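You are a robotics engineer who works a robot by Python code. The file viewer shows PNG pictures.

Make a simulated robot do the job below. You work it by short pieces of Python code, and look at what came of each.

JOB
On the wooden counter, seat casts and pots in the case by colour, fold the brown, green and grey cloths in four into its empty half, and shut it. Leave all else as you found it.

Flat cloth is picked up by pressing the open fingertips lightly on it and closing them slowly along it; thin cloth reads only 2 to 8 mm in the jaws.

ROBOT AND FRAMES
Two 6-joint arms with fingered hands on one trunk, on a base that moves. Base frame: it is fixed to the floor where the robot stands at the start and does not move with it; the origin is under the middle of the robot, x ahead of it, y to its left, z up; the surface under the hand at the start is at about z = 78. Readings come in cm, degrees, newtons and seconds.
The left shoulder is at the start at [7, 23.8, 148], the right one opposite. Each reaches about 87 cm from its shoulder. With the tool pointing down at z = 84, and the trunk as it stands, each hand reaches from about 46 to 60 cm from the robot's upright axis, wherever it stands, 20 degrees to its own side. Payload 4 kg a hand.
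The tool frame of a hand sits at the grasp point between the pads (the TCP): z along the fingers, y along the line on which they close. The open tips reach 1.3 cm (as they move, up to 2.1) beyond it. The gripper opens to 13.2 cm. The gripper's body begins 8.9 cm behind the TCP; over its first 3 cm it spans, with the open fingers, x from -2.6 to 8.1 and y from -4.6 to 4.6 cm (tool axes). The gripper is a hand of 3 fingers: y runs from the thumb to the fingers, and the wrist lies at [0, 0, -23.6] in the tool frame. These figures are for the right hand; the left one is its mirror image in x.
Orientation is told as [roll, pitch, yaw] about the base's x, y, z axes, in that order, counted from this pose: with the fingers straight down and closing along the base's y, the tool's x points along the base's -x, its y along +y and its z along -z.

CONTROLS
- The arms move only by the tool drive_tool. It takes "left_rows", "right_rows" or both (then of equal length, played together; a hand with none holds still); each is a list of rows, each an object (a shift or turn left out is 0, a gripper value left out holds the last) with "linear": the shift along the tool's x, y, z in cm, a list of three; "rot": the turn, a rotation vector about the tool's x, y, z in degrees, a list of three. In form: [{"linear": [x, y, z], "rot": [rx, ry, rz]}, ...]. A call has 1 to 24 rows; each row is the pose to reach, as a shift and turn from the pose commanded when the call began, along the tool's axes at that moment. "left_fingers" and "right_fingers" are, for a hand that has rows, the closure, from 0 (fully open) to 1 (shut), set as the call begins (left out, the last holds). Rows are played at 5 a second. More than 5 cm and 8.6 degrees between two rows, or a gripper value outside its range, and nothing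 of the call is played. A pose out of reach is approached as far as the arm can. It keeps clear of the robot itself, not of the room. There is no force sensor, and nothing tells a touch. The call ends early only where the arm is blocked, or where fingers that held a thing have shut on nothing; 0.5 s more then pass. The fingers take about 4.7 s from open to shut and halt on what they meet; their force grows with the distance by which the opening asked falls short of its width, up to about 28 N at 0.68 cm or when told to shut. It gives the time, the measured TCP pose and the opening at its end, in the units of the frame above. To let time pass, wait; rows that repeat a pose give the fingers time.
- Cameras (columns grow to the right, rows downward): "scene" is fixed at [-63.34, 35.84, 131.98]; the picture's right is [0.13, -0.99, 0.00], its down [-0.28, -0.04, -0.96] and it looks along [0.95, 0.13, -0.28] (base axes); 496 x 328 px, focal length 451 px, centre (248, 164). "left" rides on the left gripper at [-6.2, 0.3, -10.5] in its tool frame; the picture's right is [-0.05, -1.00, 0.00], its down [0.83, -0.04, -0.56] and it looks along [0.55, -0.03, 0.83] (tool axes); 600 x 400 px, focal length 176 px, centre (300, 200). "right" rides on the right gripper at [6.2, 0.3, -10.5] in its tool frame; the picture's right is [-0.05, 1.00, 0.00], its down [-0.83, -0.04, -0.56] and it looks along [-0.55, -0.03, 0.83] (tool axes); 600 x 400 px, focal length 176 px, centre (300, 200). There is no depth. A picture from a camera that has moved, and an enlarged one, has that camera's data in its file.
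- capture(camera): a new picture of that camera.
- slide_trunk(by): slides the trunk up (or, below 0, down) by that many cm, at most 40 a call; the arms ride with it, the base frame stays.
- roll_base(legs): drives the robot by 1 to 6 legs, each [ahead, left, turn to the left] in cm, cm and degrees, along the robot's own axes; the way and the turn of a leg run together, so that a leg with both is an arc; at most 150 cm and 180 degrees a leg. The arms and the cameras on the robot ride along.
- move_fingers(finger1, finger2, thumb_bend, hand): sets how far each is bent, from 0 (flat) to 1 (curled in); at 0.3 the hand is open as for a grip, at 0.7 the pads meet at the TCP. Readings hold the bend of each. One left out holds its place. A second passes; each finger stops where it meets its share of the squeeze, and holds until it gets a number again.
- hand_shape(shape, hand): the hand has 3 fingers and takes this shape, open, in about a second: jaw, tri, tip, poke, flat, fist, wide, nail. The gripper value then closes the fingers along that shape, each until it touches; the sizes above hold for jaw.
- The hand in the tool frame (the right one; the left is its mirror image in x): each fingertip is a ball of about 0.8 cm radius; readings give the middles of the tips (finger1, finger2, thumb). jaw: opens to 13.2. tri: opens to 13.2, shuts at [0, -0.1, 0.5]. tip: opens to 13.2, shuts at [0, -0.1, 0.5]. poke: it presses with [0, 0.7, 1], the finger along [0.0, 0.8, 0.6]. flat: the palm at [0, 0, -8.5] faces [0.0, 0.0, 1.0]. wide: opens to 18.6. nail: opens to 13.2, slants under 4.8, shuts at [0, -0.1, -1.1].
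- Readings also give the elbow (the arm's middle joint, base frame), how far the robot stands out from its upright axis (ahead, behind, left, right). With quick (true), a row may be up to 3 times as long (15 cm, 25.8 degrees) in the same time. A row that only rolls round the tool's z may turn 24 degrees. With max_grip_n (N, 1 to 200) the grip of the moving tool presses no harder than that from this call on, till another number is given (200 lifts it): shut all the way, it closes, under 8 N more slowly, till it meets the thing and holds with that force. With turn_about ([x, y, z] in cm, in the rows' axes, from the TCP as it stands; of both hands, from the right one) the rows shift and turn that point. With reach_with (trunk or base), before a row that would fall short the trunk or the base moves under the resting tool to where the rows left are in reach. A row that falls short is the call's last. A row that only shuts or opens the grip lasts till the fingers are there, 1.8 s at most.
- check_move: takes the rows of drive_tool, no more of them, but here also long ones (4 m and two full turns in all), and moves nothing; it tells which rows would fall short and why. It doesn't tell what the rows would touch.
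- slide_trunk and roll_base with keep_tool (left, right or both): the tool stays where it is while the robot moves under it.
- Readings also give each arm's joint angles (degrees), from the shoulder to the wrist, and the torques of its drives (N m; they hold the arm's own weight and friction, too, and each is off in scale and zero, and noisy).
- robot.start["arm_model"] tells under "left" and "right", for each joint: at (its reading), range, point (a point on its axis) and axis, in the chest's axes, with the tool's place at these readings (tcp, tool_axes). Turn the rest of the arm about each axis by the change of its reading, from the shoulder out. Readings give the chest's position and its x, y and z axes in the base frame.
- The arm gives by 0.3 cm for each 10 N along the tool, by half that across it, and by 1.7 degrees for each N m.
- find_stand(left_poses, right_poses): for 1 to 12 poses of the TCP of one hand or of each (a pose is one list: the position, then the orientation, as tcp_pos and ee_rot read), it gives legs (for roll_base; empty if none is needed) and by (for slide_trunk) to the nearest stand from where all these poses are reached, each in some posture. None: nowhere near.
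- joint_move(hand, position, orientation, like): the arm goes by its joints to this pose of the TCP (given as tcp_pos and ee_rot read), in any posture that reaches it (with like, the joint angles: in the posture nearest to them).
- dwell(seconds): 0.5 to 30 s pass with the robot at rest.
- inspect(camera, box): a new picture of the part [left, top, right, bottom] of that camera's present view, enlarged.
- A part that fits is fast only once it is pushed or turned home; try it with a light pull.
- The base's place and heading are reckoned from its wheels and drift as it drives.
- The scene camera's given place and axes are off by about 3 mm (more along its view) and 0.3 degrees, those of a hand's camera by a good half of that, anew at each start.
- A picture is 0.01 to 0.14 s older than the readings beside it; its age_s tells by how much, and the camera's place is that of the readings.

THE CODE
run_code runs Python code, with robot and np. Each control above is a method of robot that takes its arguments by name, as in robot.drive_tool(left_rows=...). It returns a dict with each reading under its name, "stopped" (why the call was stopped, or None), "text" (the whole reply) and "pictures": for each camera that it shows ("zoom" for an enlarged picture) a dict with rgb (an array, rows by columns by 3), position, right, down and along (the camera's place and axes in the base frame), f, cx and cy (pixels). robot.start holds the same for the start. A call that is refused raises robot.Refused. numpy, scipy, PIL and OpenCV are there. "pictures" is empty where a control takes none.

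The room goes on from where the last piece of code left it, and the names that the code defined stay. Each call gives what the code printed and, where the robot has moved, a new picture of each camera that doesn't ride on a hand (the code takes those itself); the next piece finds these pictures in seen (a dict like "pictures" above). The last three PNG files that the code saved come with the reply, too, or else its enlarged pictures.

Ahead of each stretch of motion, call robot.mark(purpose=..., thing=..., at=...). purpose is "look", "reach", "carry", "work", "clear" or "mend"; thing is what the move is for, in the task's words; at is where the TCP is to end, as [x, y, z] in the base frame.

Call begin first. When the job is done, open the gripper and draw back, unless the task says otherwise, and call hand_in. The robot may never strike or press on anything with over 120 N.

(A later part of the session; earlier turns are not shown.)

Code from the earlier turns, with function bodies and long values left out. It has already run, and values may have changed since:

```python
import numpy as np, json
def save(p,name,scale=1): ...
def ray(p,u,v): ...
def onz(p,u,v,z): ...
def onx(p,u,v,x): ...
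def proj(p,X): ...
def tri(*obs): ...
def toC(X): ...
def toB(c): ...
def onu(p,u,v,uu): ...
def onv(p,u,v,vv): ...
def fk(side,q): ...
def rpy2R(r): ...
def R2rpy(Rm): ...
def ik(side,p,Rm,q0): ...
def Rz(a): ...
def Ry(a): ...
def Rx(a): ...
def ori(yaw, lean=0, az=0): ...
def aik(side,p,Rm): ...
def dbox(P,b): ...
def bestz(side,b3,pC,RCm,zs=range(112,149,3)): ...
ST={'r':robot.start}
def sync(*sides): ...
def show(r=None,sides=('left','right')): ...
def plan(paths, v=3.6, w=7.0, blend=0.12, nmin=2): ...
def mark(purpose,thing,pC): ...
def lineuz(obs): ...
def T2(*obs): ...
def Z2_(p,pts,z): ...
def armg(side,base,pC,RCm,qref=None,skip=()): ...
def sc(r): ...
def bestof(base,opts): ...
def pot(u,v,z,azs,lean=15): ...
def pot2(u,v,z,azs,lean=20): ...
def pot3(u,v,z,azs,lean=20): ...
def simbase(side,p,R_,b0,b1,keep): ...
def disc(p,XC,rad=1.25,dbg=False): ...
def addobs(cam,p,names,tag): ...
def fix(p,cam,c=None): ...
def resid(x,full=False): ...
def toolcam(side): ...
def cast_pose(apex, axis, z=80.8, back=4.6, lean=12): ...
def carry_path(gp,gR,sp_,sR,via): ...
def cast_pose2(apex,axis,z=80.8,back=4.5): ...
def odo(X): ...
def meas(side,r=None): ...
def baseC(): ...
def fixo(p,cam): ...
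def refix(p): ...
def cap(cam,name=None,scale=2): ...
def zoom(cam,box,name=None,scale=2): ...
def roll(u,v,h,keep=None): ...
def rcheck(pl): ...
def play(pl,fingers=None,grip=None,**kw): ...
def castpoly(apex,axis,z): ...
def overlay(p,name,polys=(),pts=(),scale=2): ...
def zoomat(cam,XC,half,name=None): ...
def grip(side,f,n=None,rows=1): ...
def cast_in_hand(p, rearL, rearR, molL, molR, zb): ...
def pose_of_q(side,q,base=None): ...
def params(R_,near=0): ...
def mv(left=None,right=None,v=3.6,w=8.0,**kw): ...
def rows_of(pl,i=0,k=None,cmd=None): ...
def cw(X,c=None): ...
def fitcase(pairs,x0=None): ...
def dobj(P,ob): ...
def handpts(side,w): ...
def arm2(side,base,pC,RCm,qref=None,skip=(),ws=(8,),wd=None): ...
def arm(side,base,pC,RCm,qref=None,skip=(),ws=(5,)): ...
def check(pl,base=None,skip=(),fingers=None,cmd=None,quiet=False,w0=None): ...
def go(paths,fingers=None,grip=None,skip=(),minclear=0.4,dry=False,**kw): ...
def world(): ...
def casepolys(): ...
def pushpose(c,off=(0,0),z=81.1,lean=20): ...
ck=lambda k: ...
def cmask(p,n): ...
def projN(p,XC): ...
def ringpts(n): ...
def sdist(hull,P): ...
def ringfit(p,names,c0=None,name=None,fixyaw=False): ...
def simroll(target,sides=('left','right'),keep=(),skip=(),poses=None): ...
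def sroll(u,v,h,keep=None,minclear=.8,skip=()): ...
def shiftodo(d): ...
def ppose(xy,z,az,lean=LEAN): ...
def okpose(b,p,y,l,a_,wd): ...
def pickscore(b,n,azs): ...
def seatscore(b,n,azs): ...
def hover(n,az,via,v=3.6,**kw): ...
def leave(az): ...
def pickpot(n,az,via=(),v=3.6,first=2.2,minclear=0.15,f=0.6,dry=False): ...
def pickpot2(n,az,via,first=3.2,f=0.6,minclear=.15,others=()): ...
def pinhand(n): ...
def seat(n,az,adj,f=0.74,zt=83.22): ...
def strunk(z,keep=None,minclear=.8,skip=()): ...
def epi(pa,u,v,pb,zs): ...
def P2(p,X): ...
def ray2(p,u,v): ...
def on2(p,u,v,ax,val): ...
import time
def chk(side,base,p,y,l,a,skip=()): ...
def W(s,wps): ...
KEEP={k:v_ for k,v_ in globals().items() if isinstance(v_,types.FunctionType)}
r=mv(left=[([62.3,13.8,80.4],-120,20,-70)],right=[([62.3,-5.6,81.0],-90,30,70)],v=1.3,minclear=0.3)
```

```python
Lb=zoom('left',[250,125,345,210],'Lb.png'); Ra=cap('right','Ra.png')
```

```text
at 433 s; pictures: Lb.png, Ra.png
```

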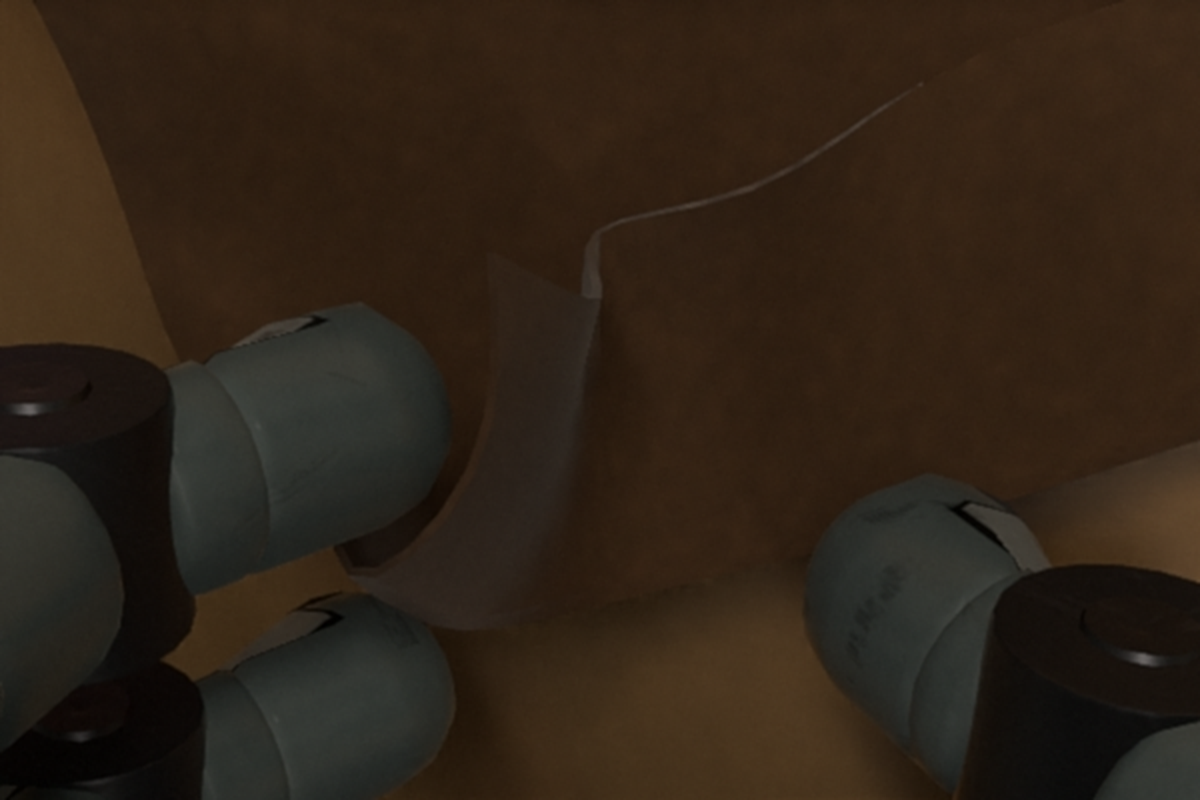

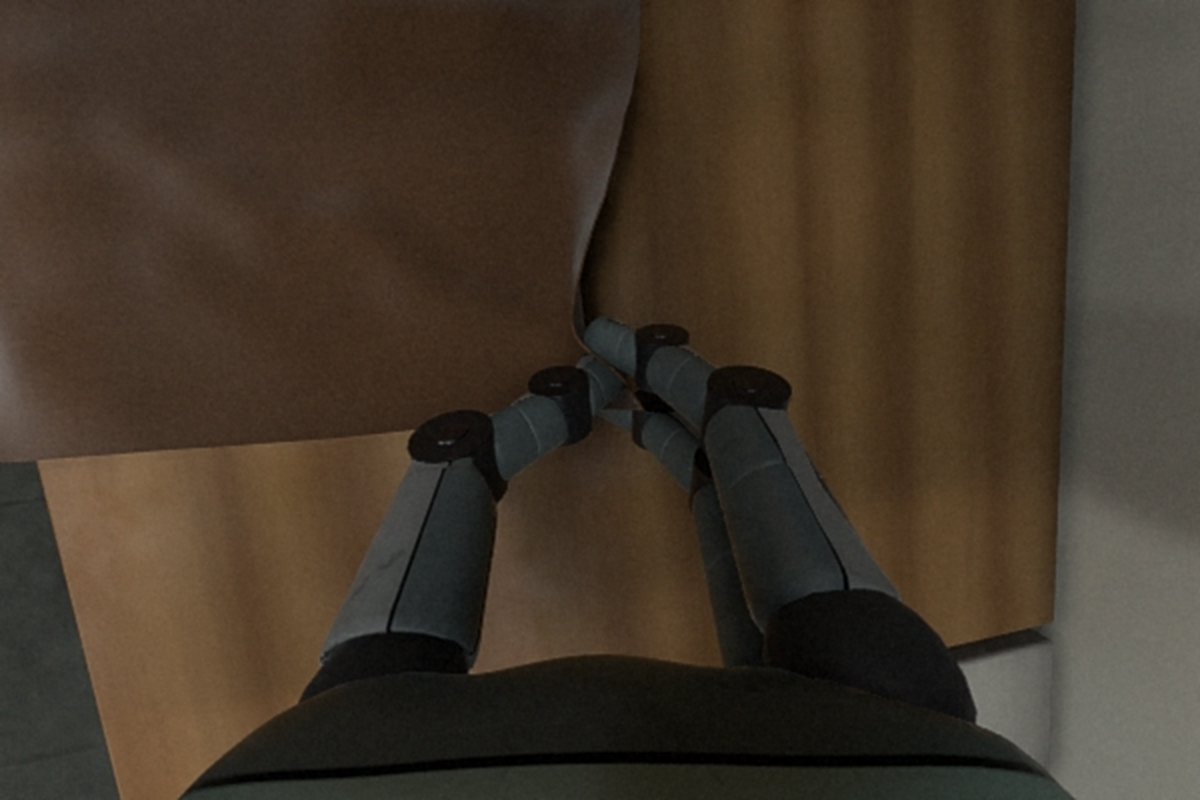

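```python
show()
S0=cap('scene','S0.png')
L0=cap('left','L0.png')
R0=cap('right','R0.png')
import inspect as _insp
```

```text
t 432.4 stopped None base [  1.1   5.    0.1 122.6]
  left [62.34 13.76 80.41] z [ 0.12 -0.32 -0.94] y [ 0.85 -0.45  0.27] w 2.7 q [34.1, -9.3, 0.0, 69.4, 10.5, -94.9, -23.7] err [ 0.04 -0.04  0.01]
  right [62.31 -5.63 81.  ] z [ 0.17  0.47 -0.87] y [ 0.98 -0.04  0.17] w 0.0 q [30.7, -2.5, 0.0, 73.8, 25.7, -92.3, 4.9] err [ 0.01 -0.03  0.  ]
at 433 s; pictures: S0.png, L0.png, R0.png
```

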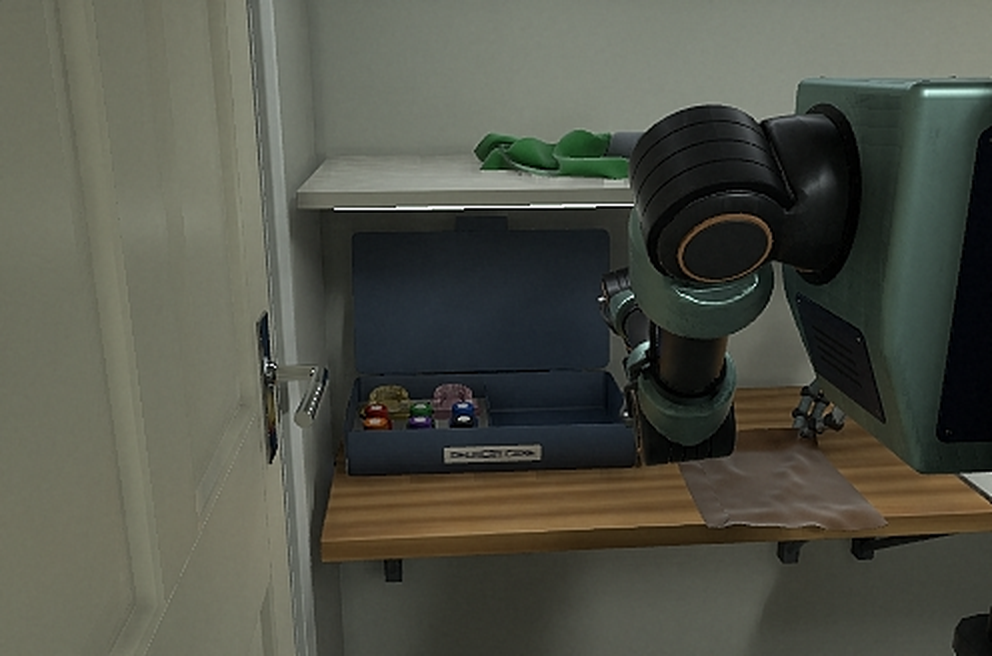

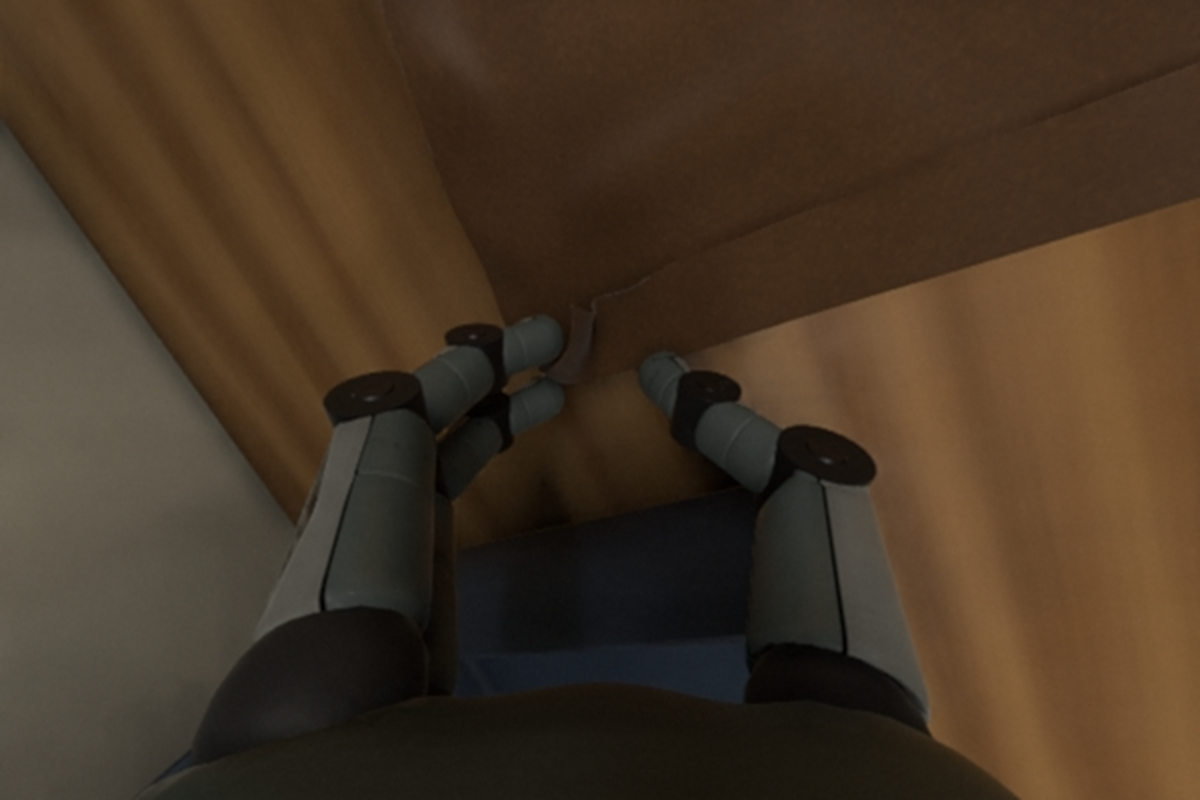

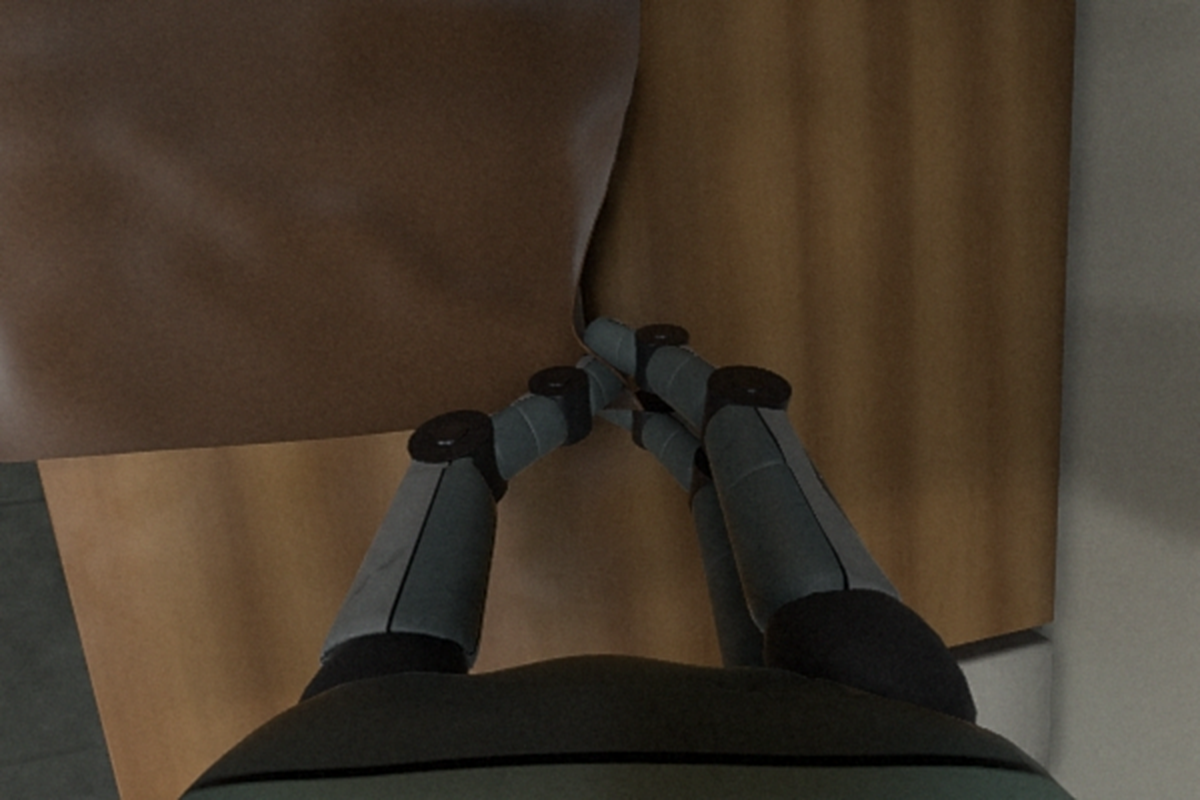

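```python
Lz=zoom('left',[255,130,355,205],'Lz.png')
Sz=zoom('scene',[325,195,455,280],'Sz.png')
Rz=zoom('right',[150,0,450,200],'Rz.png')
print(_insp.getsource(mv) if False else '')
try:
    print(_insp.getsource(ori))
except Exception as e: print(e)
print([k for k in KEEP.keys()])
```

```text
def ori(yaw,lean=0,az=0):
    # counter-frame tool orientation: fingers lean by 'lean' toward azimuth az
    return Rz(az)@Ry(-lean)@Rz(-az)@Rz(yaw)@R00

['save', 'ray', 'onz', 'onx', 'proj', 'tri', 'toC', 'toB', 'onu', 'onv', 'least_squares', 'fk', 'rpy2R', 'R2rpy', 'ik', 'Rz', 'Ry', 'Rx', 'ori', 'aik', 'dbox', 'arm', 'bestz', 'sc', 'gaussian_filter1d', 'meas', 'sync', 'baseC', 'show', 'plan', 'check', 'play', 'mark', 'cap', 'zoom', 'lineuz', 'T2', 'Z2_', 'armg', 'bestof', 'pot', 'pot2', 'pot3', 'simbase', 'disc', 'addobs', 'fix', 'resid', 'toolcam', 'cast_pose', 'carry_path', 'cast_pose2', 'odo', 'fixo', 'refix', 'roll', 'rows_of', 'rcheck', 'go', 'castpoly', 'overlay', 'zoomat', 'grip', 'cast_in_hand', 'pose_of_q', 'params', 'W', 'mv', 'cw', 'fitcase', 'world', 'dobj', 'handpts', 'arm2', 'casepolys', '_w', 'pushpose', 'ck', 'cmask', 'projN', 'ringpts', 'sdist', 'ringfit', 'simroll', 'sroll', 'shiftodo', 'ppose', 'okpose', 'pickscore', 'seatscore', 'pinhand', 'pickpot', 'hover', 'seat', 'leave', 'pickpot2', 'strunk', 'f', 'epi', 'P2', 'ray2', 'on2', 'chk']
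at 433 s; pictures: Lz.png, Sz.png, Rz.png
```

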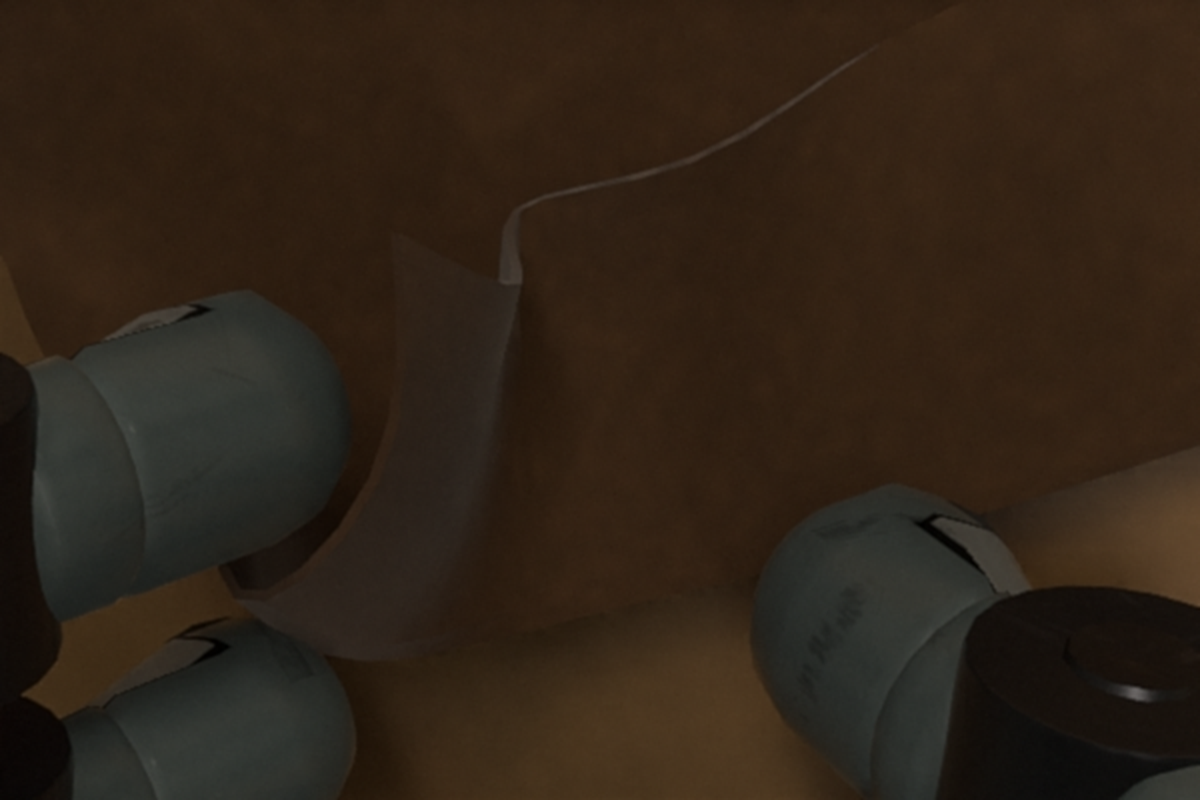

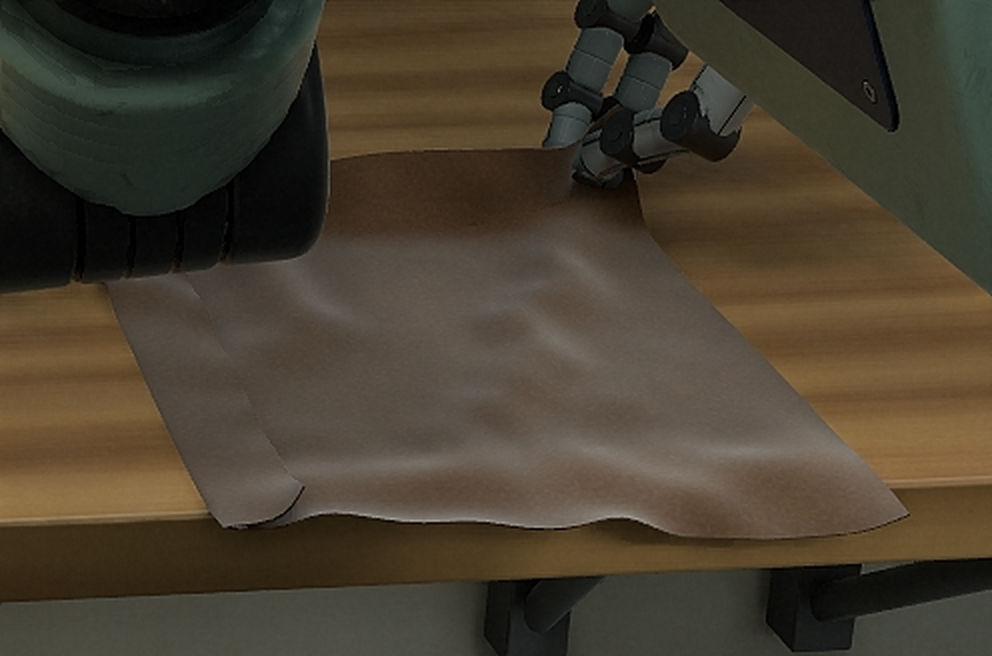

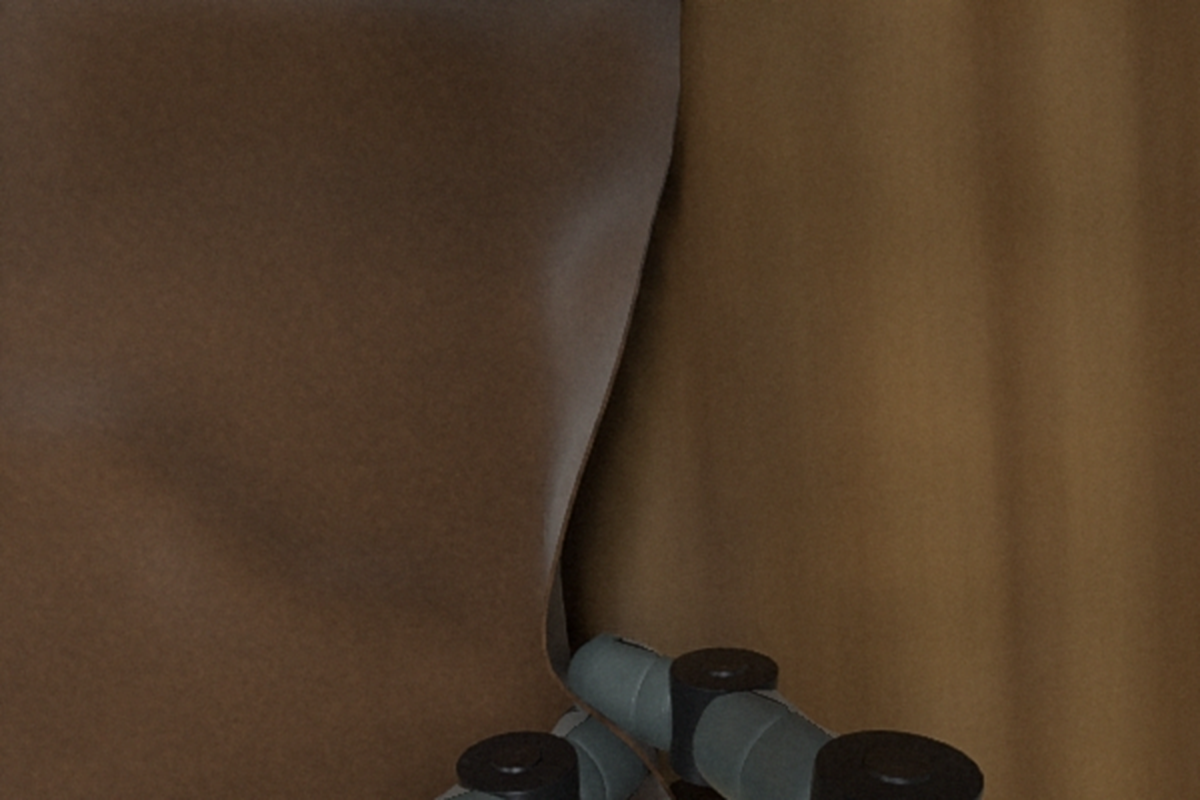

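```python
for nm,(a,b) in dict(corner=(400,235),k1=(510,285),base=(520,208),edge2=(700,155),edge3=(880,45),fold=(240,595),foldb=(380,660),fold2=(750,580),far0=(0,255),far1=(42,355)).items():
    print(nm,[on2(Lz,a,b,2,z).round(2) for z in (78.3,79.0,79.7,80.4)])
b=baseC()
for p,y,l,a in [((62.3,11.5,81.5),-90,30,-70),((62.3,11.5,79.8),-90,30,-70),((62.3,11.5,79.8),-90,25,-70),((38,14,88),-90,30,-70),((38,14,95),-90,35,-55),((40,14,100),-90,45,-45),((42,14,105),-90,50,-45)]:
    print(p,y,l,a,chk('left',b,p,y,l,a))
```

```text
corner [array([62.81, 11.04, 78.3 ]), array([62.57, 11.09, 79.  ]), array([62.33, 11.13, 79.7 ]), array([62.08, 11.18, 80.4 ])]
k1 [array([62.22, 11.68, 78.3 ]), array([62.  , 11.69, 79.  ]), array([61.79, 11.71, 79.7 ]), array([61.58, 11.72, 80.4 ])]
base [array([61.92, 11.23, 78.3 ]), array([61.73, 11.27, 79.  ]), array([61.53, 11.31, 79.7 ]), array([61.33, 11.35, 80.4 ])]
edge2 [array([60.62, 11.44, 78.3 ]), array([60.49, 11.46, 79.  ]), array([60.37, 11.49, 79.7 ]), array([60.24, 11.52, 80.4 ])]
edge3 [array([59.27, 11.3 , 78.3 ]), array([59.22, 11.34, 79.  ]), array([59.16, 11.37, 79.7 ]), array([59.11, 11.41, 80.4 ])]
fold [array([65.24, 12.93, 78.3 ]), array([64.87, 12.88, 79.  ]), array([64.5 , 12.83, 79.7 ]), array([64.12, 12.78, 80.4 ])]
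foldb [array([64.4 , 13.82, 78.3 ]), array([64.07, 13.72, 79.  ]), array([63.74, 13.62, 79.7 ]), array([63.41, 13.52, 80.4 ])]
fold2 [array([61.46, 14.28, 78.3 ]), array([61.29, 14.16, 79.  ]), array([61.12, 14.03, 79.7 ]), array([60.94, 13.91, 80.4 ])]
far0 [array([65.8 ,  9.87, 78.3 ]), array([65.4 ,  9.98, 79.  ]), array([65.  , 10.09, 79.7 ]), array([64.59, 10.2 , 80.4 ])]
far1 [array([65.86, 10.66, 78.3 ]), array([65.46, 10.73, 79.  ]), array([65.05, 10.8 , 79.7 ]), array([64.65, 10.86, 80.4 ])]
Traceback (most recent call last):
  File "code197", line 3, in <module>
    b=baseC()
  File "code26", line 8, in baseC
    r=ST['r'];c=odo(toC(r['chest position']));ax=r['chest axes'][0]
                ~~~^^^^^^^^^^^^^^^^^^^^^^^^^^
  File "code26", line 4, in odo
    def odo(X): return Rz(ODO[2])@(np.array(X,float)-C0)+C0+[ODO[0],ODO[1],0]
                       ~~^^^^^^^^
TypeError: 'dict' object is not callable
at 433 s; pictures: none, as the robot has not moved
```

```python
pRz=Rz; Rz=KEEP['Rz']
for k,v_ in KEEP.items():
    if k in globals() and globals()[k] is not v_: print('differs',k,type(globals()[k]))
b=baseC()
for p,y,l,a in [((62.3,11.5,81.5),-90,30,-70),((62.3,11.5,79.8),-90,30,-70),((62.3,11.5,79.8),-90,25,-70),((38,14,88),-90,30,-70),((38,14,95),-90,35,-55),((40,14,100),-90,45,-45),((42,14,105),-90,50,-45)]:
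    print(p,y,l,a,chk('left',b,p,y,l,a))
```

```text
differs f <class 'function'>
(62.3, 11.5, 81.5) -90 30 -70 (array([ 31.,  -8.,   0.,  72.,  21., -91.,   6.]), 10.0, 1.69, ('counter', 'th0'))
(62.3, 11.5, 79.8) -90 30 -70 (array([ 31.,  -8.,   0.,  70.,  21., -89.,   5.]), 10.2, -0.01, ('counter', 'th0'))
(62.3, 11.5, 79.8) -90 25 -70 (array([ 33., -10.,   0.,  69.,  15., -91.,   6.]), 7.2, 0.06, ('counter', 'th0'))
(38, 14, 88) -90 30 -70 (array([  -6.,  -17.,    0.,  135.,   13., -119.,    4.]), -16.9, 8.78, ('counter', 'f0'))
(38, 14, 95) -90 35 -55 (array([  -5.,  -28.,    0.,  146.,    3., -123.,   -5.]), -39.2, 13.55, ('shelf', 'wrist'))
(40, 14, 100) -90 45 -45 (array([  -3.,  -30.,    0.,  152.,    6., -119.,   -5.]), -41.7, 10.35, ('shelf', 'f2'))
(42, 14, 105) -90 50 -45 (array([   8.,  -18.,    0.,  151.,   20., -122.,   13.]), -19.1, 5.64, ('shelf', 'f2'))
at 433 s; pictures: none, as the robot has not moved
```

```python
mark('mend','brown cloth',(62.0,11.8,82.6))
r=mv(left=[((62.3,13.4,82.2),-115,22,-70),((62.0,11.9,82.6),-90,30,-70)],minclear=0.3)
L1=cap('left','L1.png'); L1z=zoom('left',[250,110,350,200],'L1z.png')
```

```text
left 5 rows; [('counter', 1.24, 'th0', 1), ('cright', 2.01, 'th2', 1), ('cfront', 2.21, 'th2', 1)] margin (9.7, 1, array([ 34.,  -9.,   0.,  70.,  12., -95., -21.])) dq 8 end [ 31.  -8.   0.  75.  21. -94.   7.]
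t 434.5 stopped None base [  1.1   5.    0.1 122.6]
  left [62.05 11.87 82.59] z [ 0.17 -0.47 -0.86] y [0.98 0.04 0.17] w 2.7 q [31.0, -7.8, 0.0, 75.6, 20.7, -93.7, 6.8] err [ 0.05 -0.03 -0.01]
at 434 s; pictures: scene, L1.png, L1z.png
```

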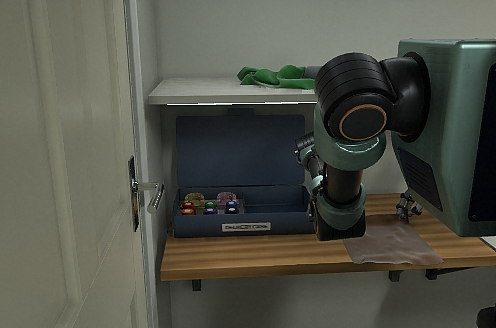

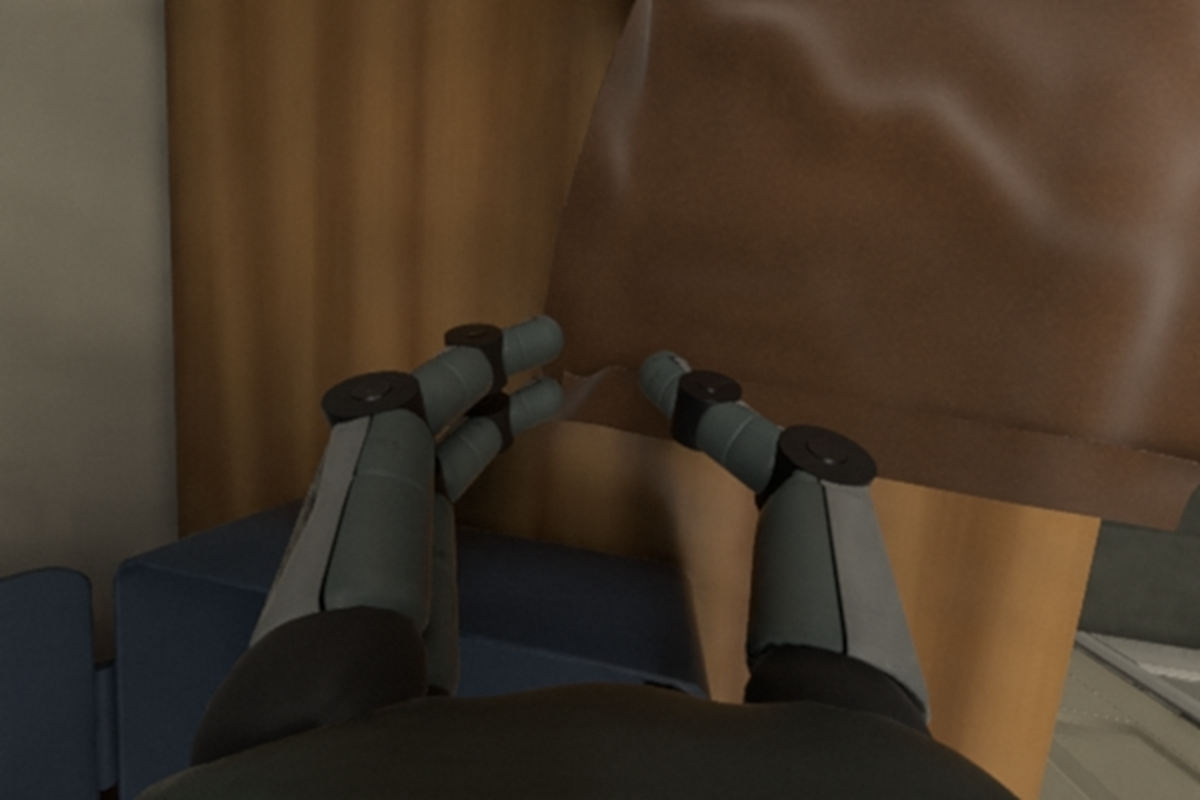

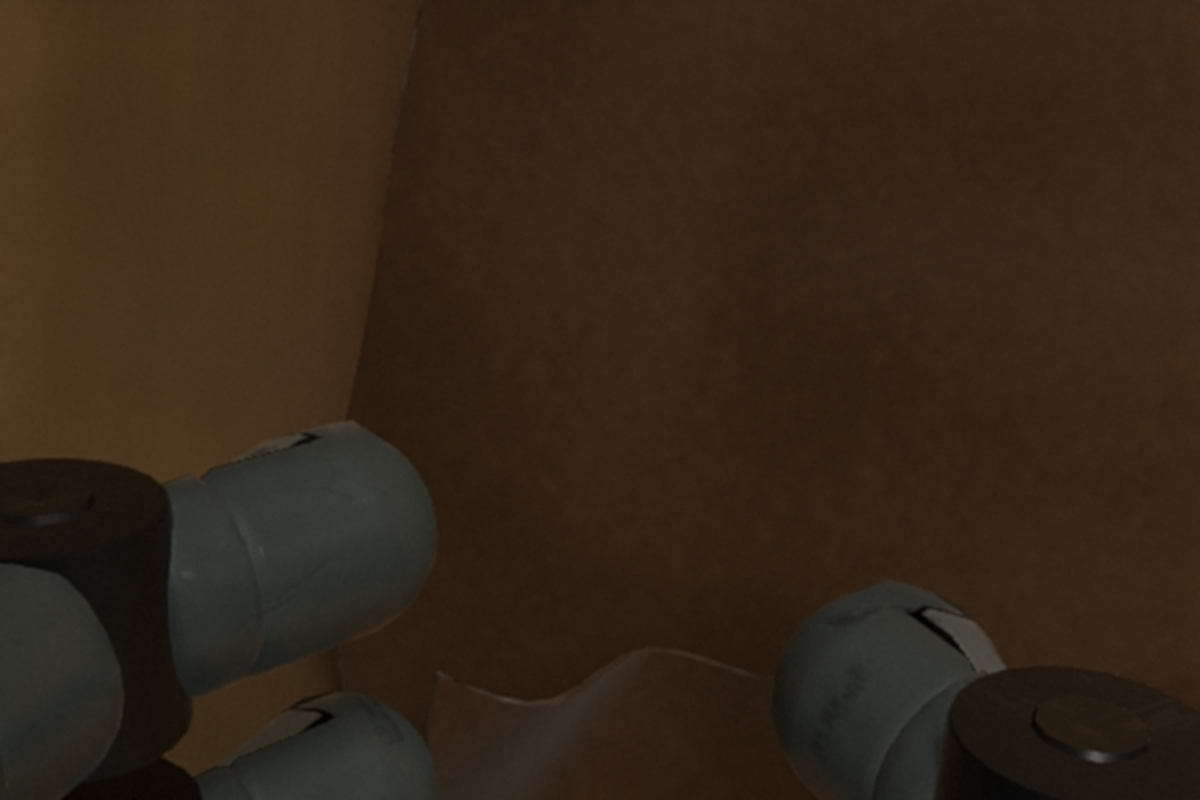

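```python
for nm,(a,b_) in dict(corner=(438,675),k1=(555,700),base=(650,650),e2=(770,678),far=(348,415),far2=(337,660)).items():
    print(nm,[on2(L1z,a,b_,2,z).round(2) for z in (78.3,79.0,79.7,80.4)])
print(T2((Lz,400,235),(L1z,438,675)))
print(T2((Lz,510,285),(L1z,555,700)))
print(T2((Lz,520,208),(L1z,650,650)))
L1y=zoom('left',[262,165,342,225],'L1y.png')
for nm,(a,b_) in dict(hemnear=(1185,465),foldnear=(1178,528),f1=(665,437),f0=(565,420),h1=(870,405)).items():
    print(nm,on2(L1,a,b_,2,78.4).round(2))
```

```text
corner [array([64.46, 11.89, 78.3 ]), array([64.28, 11.87, 79.  ]), array([64.1 , 11.85, 79.7 ]), array([63.92, 11.83, 80.4 ])]
k1 [array([63.2 , 12.03, 78.3 ]), array([63.07, 12.01, 79.  ]), array([62.95, 11.98, 79.7 ]), array([62.82, 11.96, 80.4 ])]
base [array([62.26, 11.43, 78.3 ]), array([62.17, 11.43, 79.  ]), array([62.09, 11.43, 79.7 ]), array([62.01, 11.44, 80.4 ])]
e2 [array([61.01, 11.6 , 78.3 ]), array([60.98, 11.6 , 79.  ]), array([60.95, 11.59, 79.7 ]), array([60.92, 11.59, 80.4 ])]
far [array([65.64,  9.27, 78.3 ]), array([65.41,  9.37, 79.  ]), array([65.18,  9.47, 79.7 ]), array([64.95,  9.56, 80.4 ])]
far2 [array([65.57, 11.83, 78.3 ]), array([65.34, 11.81, 79.  ]), array([65.12, 11.8 , 79.7 ]), array([64.89, 11.78, 80.4 ])]
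(array([64.67, 11.38, 74.91]), [0.87, 0.87])
(array([64.01, 11.89, 72.89]), [0.36, 0.36])
(array([62.39, 11.29, 76.79]), [0.15, 0.15])
hemnear [40.53 13.19 78.4 ]
foldnear [40.27 15.59 78.4 ]
f1 [59.52 14.38 78.4 ]
f0 [64.19 14.12 78.4 ]
h1 [51.41 12.08 78.4 ]
at 434 s; pictures: L1y.png
```

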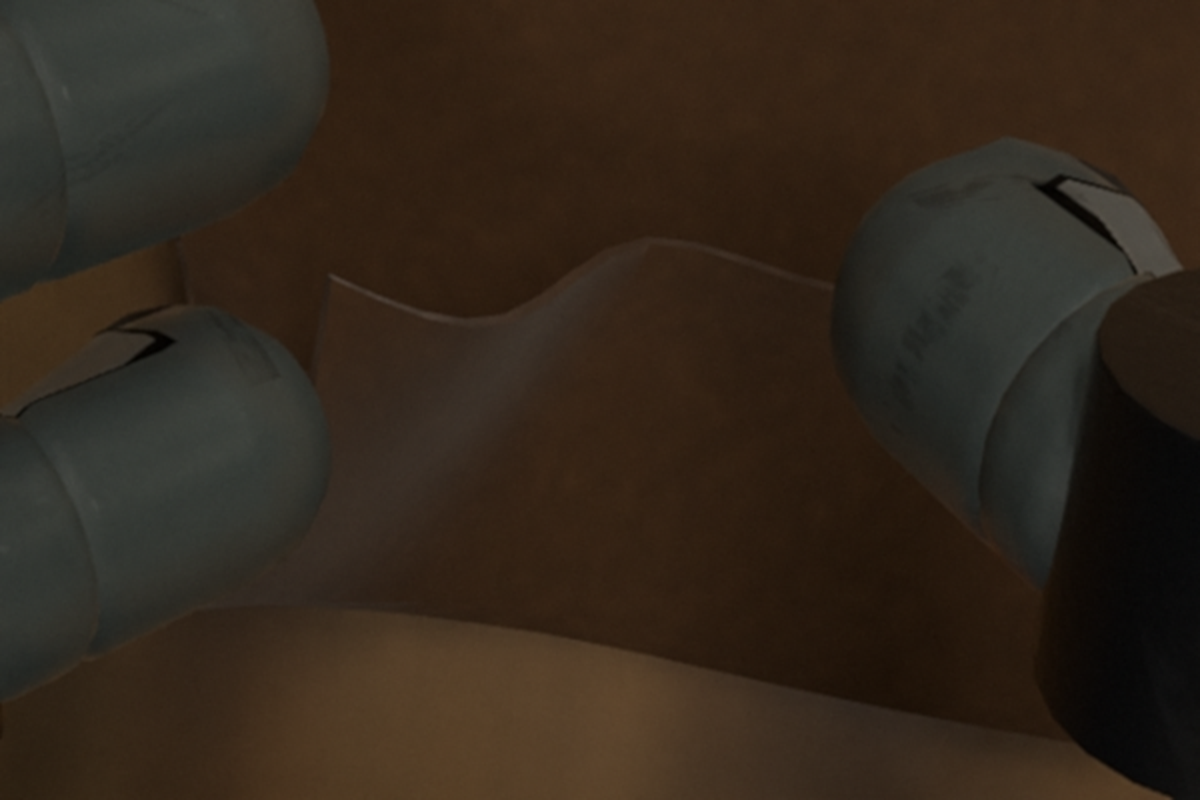

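```python
def tips(side,p=None,Rm=None):
    if p is None: p,Rm=meas(side)
    return np.array([np.array(p)+Rm@np.array(t) for t in ST['r'][side+'_fingertips']]).round(2)
for y,l,a in [(-90,30,-70),(-90,30,-76),(-90,22,-76)]:
    print(y,l,a,tips('left',np.array([62.6,9.3,80.2]),ori(y,l,a)).tolist(),chk('left',baseC(),(62.6,9.3,80.2),y,l,a))
for v_ in (13,14,15,16):
    for l in (18,22,26):
        print(v_,l,chk('left',baseC(),(62.4,v_,80.2),-90,l,-70,skip=('counter',)))
```

```text
-90 30 -70 [[64.78, 8.06, 80.74], [64.82, 10.23, 79.62], [60.56, 9.01, 79.47]] (array([ 32., -10.,   0.,  69.,  18., -88.,   6.]), 5.5, 0.39, ('counter', 'th0'))
-90 30 -76 [[64.78, 8.04, 80.65], [64.8, 10.19, 79.5], [60.52, 9.03, 79.58]] (array([ 35.,  -9.,   0.,  65.,  21., -89.,   6.]), 8.8, 0.56, ('counter', 'th0'))
-90 22 -76 [[64.79, 7.99, 80.4], [64.78, 10.28, 79.55], [60.5, 9.11, 79.62]] (array([ 37., -13.,   0.,  62.,  10., -92.,   8.]), 3.9, 0.63, ('counter', 'th0'))
13 18 (array([ 35., -11.,   0.,  66.,   7., -94.,   7.]), 6.8, 3.44, ('cright', 'f2'))
13 22 (array([ 34.,  -9.,   0.,  68.,  12., -93.,   6.]), 9.1, 3.03, ('cright', 'f2'))
13 26 (array([ 33.,  -7.,   0.,  70.,  17., -92.,   6.]), 11.5, 2.61, ('cright', 'f2'))
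14 18 (array([ 35., -10.,   0.,  67.,   9., -95.,   6.]), 9.0, 2.52, ('cright', 'f2'))
14 22 (array([ 34.,  -8.,   0.,  69.,  13., -94.,   6.]), 11.4, 2.11, ('cright', 'f2'))
14 26 (array([ 32.,  -6.,   0.,  70.,  19., -92.,   5.]), 13.9, 1.7, ('cright', 'f2'))
15 18 (array([ 35.,  -8.,   0.,  67.,  10., -95.,   6.]), 11.3, 1.56, ('cright', 'f2'))
15 22 (array([ 34.,  -7.,   0.,  69.,  15., -94.,   5.]), 13.8, 1.22, ('cright', 'f2'))
15 26 (array([ 32.,  -5.,   0.,  70.,  20., -92.,   5.]), 16.3, 0.87, ('cright', 'f2'))
16 18 (array([ 35.,  -7.,   0.,  68.,  11., -96.,   5.]), 13.7, 0.6, ('cright', 'f2'))
16 22 (array([ 34.,  -5.,   0.,  69.,  16., -94.,   5.]), 16.2, 0.27, ('cright', 'f2'))
16 26 (array([ 32.,  -4.,   0.,  71.,  21., -93.,   5.]), 18.8, -0.08, ('cright', 'f2'))
at 434 s; pictures: none, as the robot has not moved
```

```python
mark('mend','brown cloth',(61.6,14.6,79.95))
r=mv(left=[((62.3,9.4,82.0),-90,28,-75),((62.2,9.2,79.98),-90,28,-75)],minclear=0.1)
L2=cap('left','L2.png'); L2z=zoom('left',[250,140,360,230],'L2z.png')
print(tips('left'))
```

```text
left 3 rows; [('counter', 0.46, 'f0', 3)] margin (6.0, 3, array([ 34., -11.,   0.,  66.,  17., -90.,   7.])) dq 5 end [ 34. -11.   0.  66.  17. -90.   7.]
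t 435.5 stopped None base [  1.1   5.    0.1 122.7]
  left [62.21  9.18 79.94] z [ 0.12 -0.45 -0.88] y [0.99 0.03 0.12] w 2.7 q [33.5, -10.9, 0.0, 66.7, 17.1, -90.3, 7.0] err [ 0.01 -0.02 -0.04]
[[64.4   7.92 80.34]
 [64.41 10.11 79.27]
 [60.13  8.91 79.31]]
at 436 s; pictures: scene, L2.png, L2z.png
```

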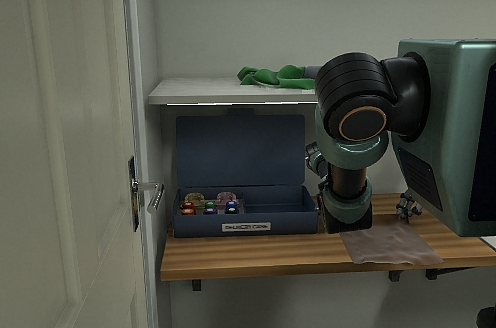

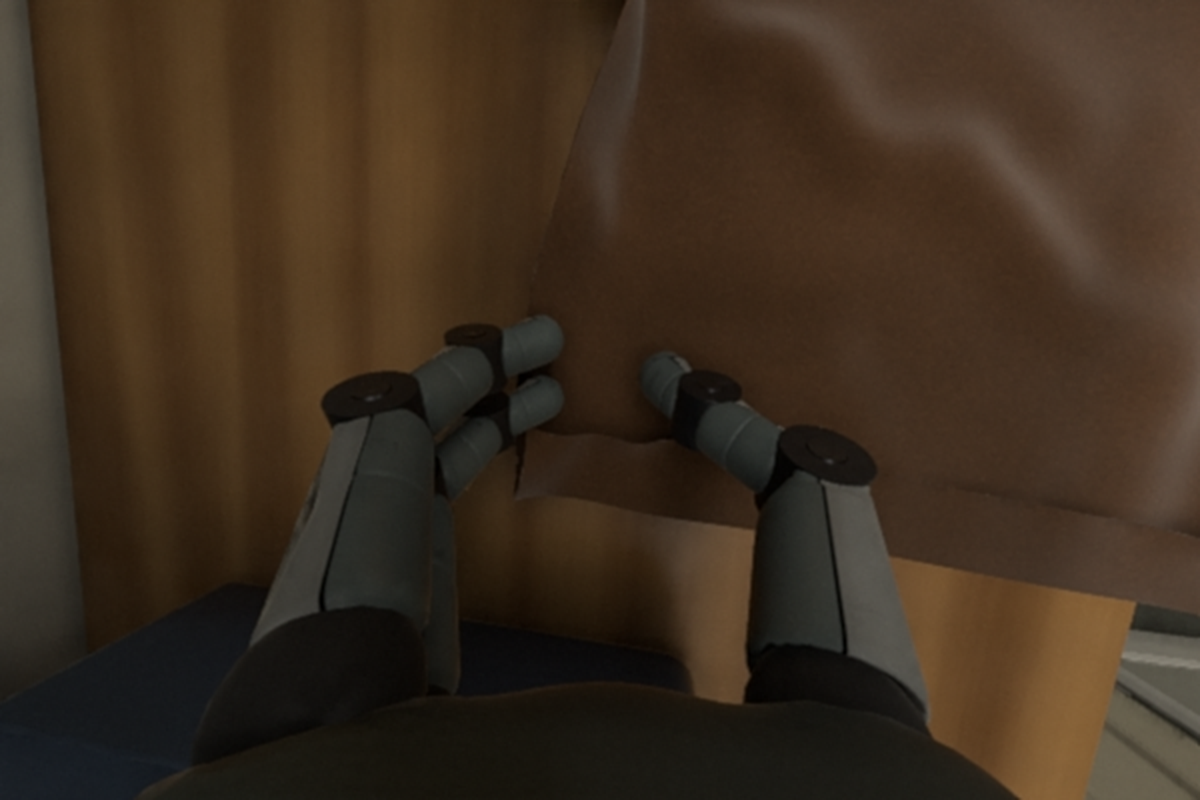

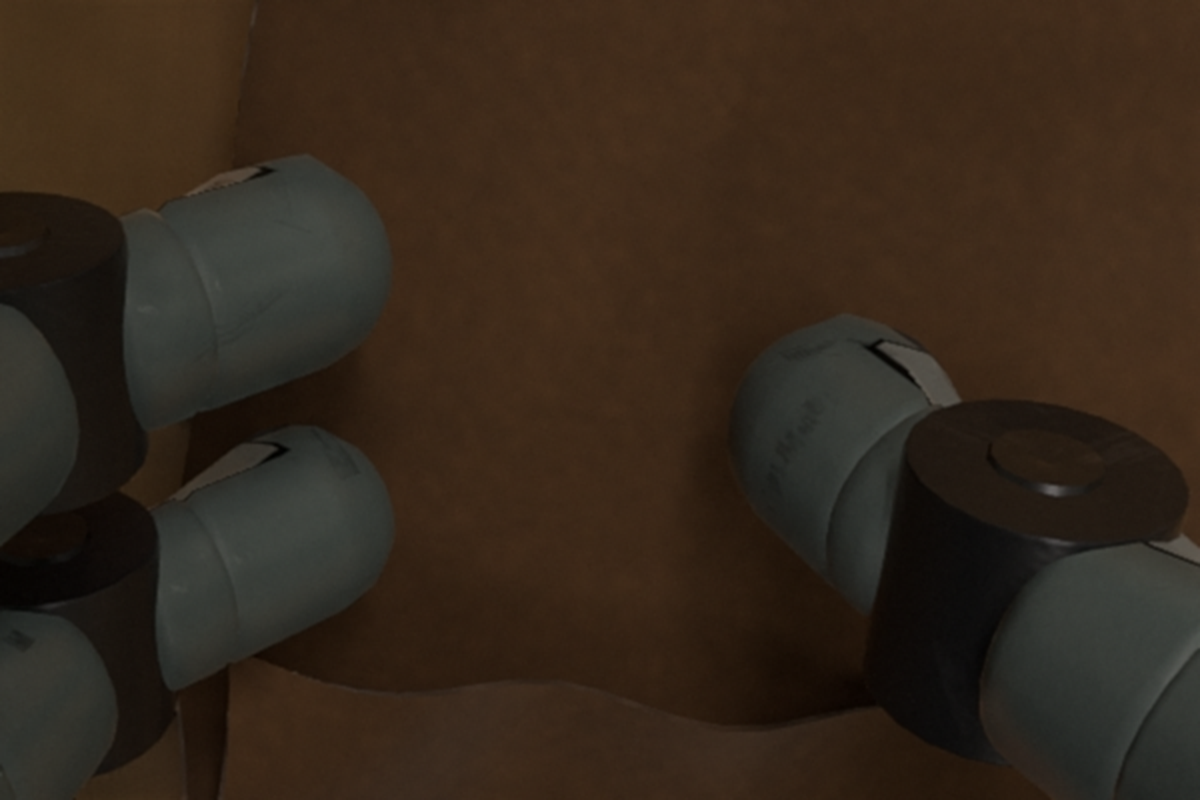

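```python
r=mv(left=[((62.2,10.0,79.72),-90,28,-75),((62.2,14.6,79.64),-90,22,-75)],minclear=0.0,v=1.6)
L3=cap('left','L3.png'); L3z=zoom('left',[220,110,400,250],'L3z.png')
print(tips('left'))
```

```text
left 5 rows; [('counter', 0.16, 'f0', 4), ('cright', 1.25, 'f2', 5), ('cfront', 2.55, 'palm', 5)] margin (6.9, 1, array([ 34., -10.,   0.,  66.,  18., -90.,   6.])) dq 2 end [ 35.  -7.   0.  66.  15. -94.   5.]
t 437.0 stopped None base [  1.1   5.    0.1 122.6]
  left [62.26 14.57 79.69] z [ 0.1  -0.37 -0.93] y [1.   0.02 0.1 ] w 2.7 q [34.7, -6.9, 0.0, 67.0, 15.4, -94.4, 5.5] err [ 0.06 -0.03  0.05]
[[64.45 13.27 79.9 ]
 [64.45 15.55 79.06]
 [60.16 14.39 79.09]]
at 437 s; pictures: scene, L3.png, L3z.png
```

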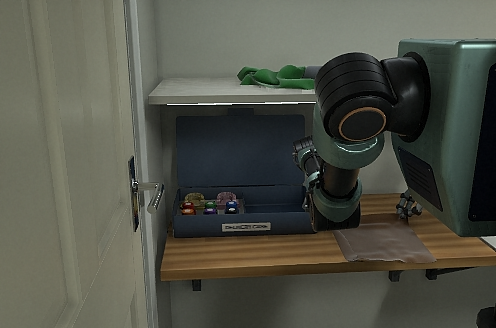

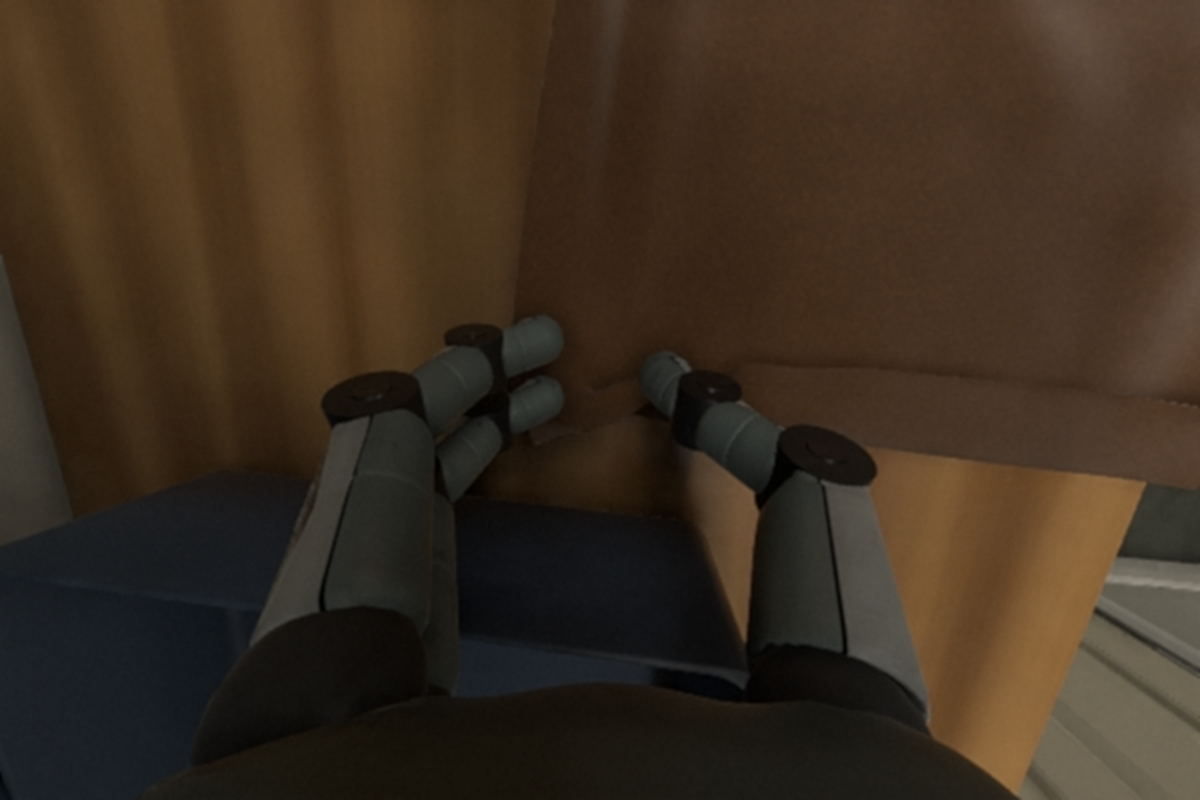

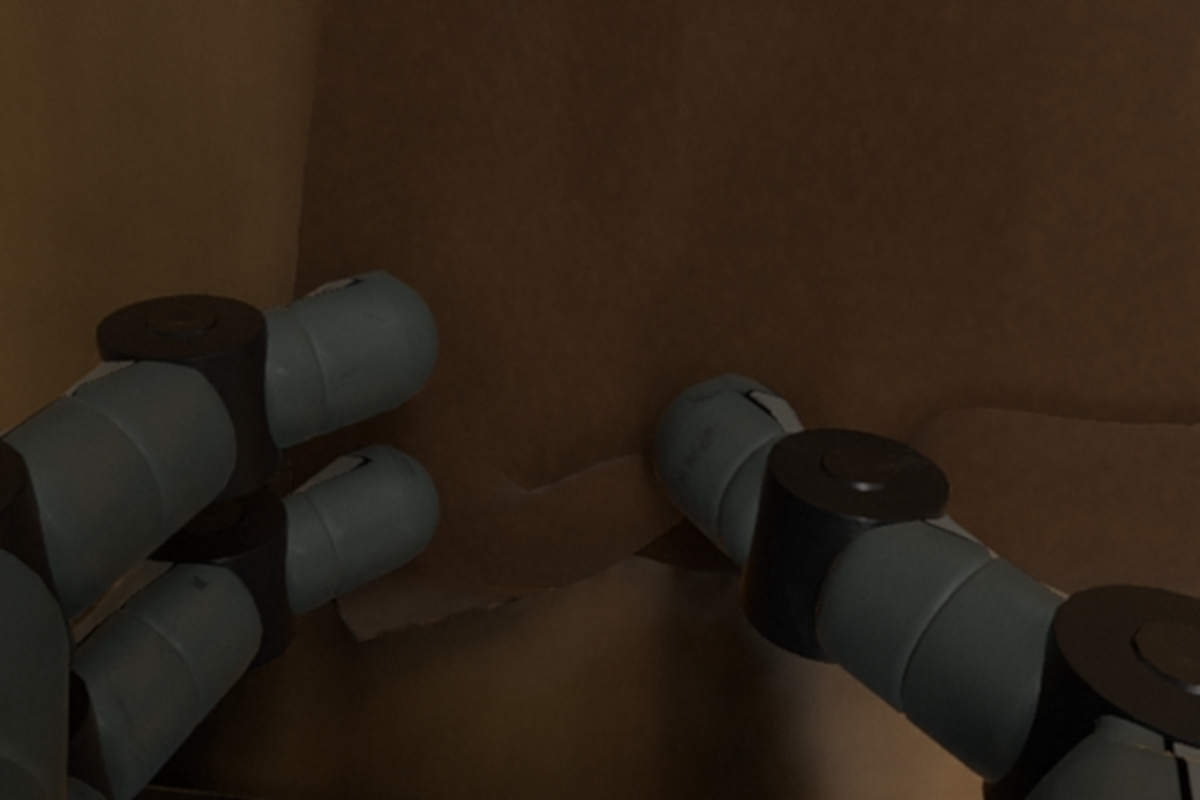

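```python
for nm,(a,b_) in dict(corner=(360,640),c2=(335,598),e1=(500,603),e2=(637,555),e3=(685,520),p0=(520,490),p1=(640,455),far=(297,280),h0=(935,420),h1=(1199,425),o=(730,572)).items():
    print(nm,on2(L3z,a,b_,2,78.3).round(2))
L3y=zoom('left',[250,170,350,240],'L3y.png')
S3=zoom('scene',[320,195,450,280],'S3.png')
R3=cap('right','R3.png')
print(meas('right')[0], ST['r']['right_fingertips'])
```

```text
corner [64.77 17.64 78.3 ]
c2 [65.14 17.06 78.3 ]
e1 [62.85 16.93 78.3 ]
e2 [61.05 16.1  78.3 ]
e3 [60.47 15.57 78.3 ]
p0 [62.67 15.34 78.3 ]
p1 [61.13 14.75 78.3 ]
far [65.73 12.81 78.3 ]
h0 [57.45 14.02 78.3 ]
h1 [54.25 13.84 78.3 ]
o [59.81 16.22 78.3 ]
[62.32 -5.61 81.  ] [[1.23, 0.29, 0.66], [-1.17, 0.11, 0.6], [0.0, 0.01, 0.23]]
at 437 s; pictures: L3y.png, S3.png, R3.png
```

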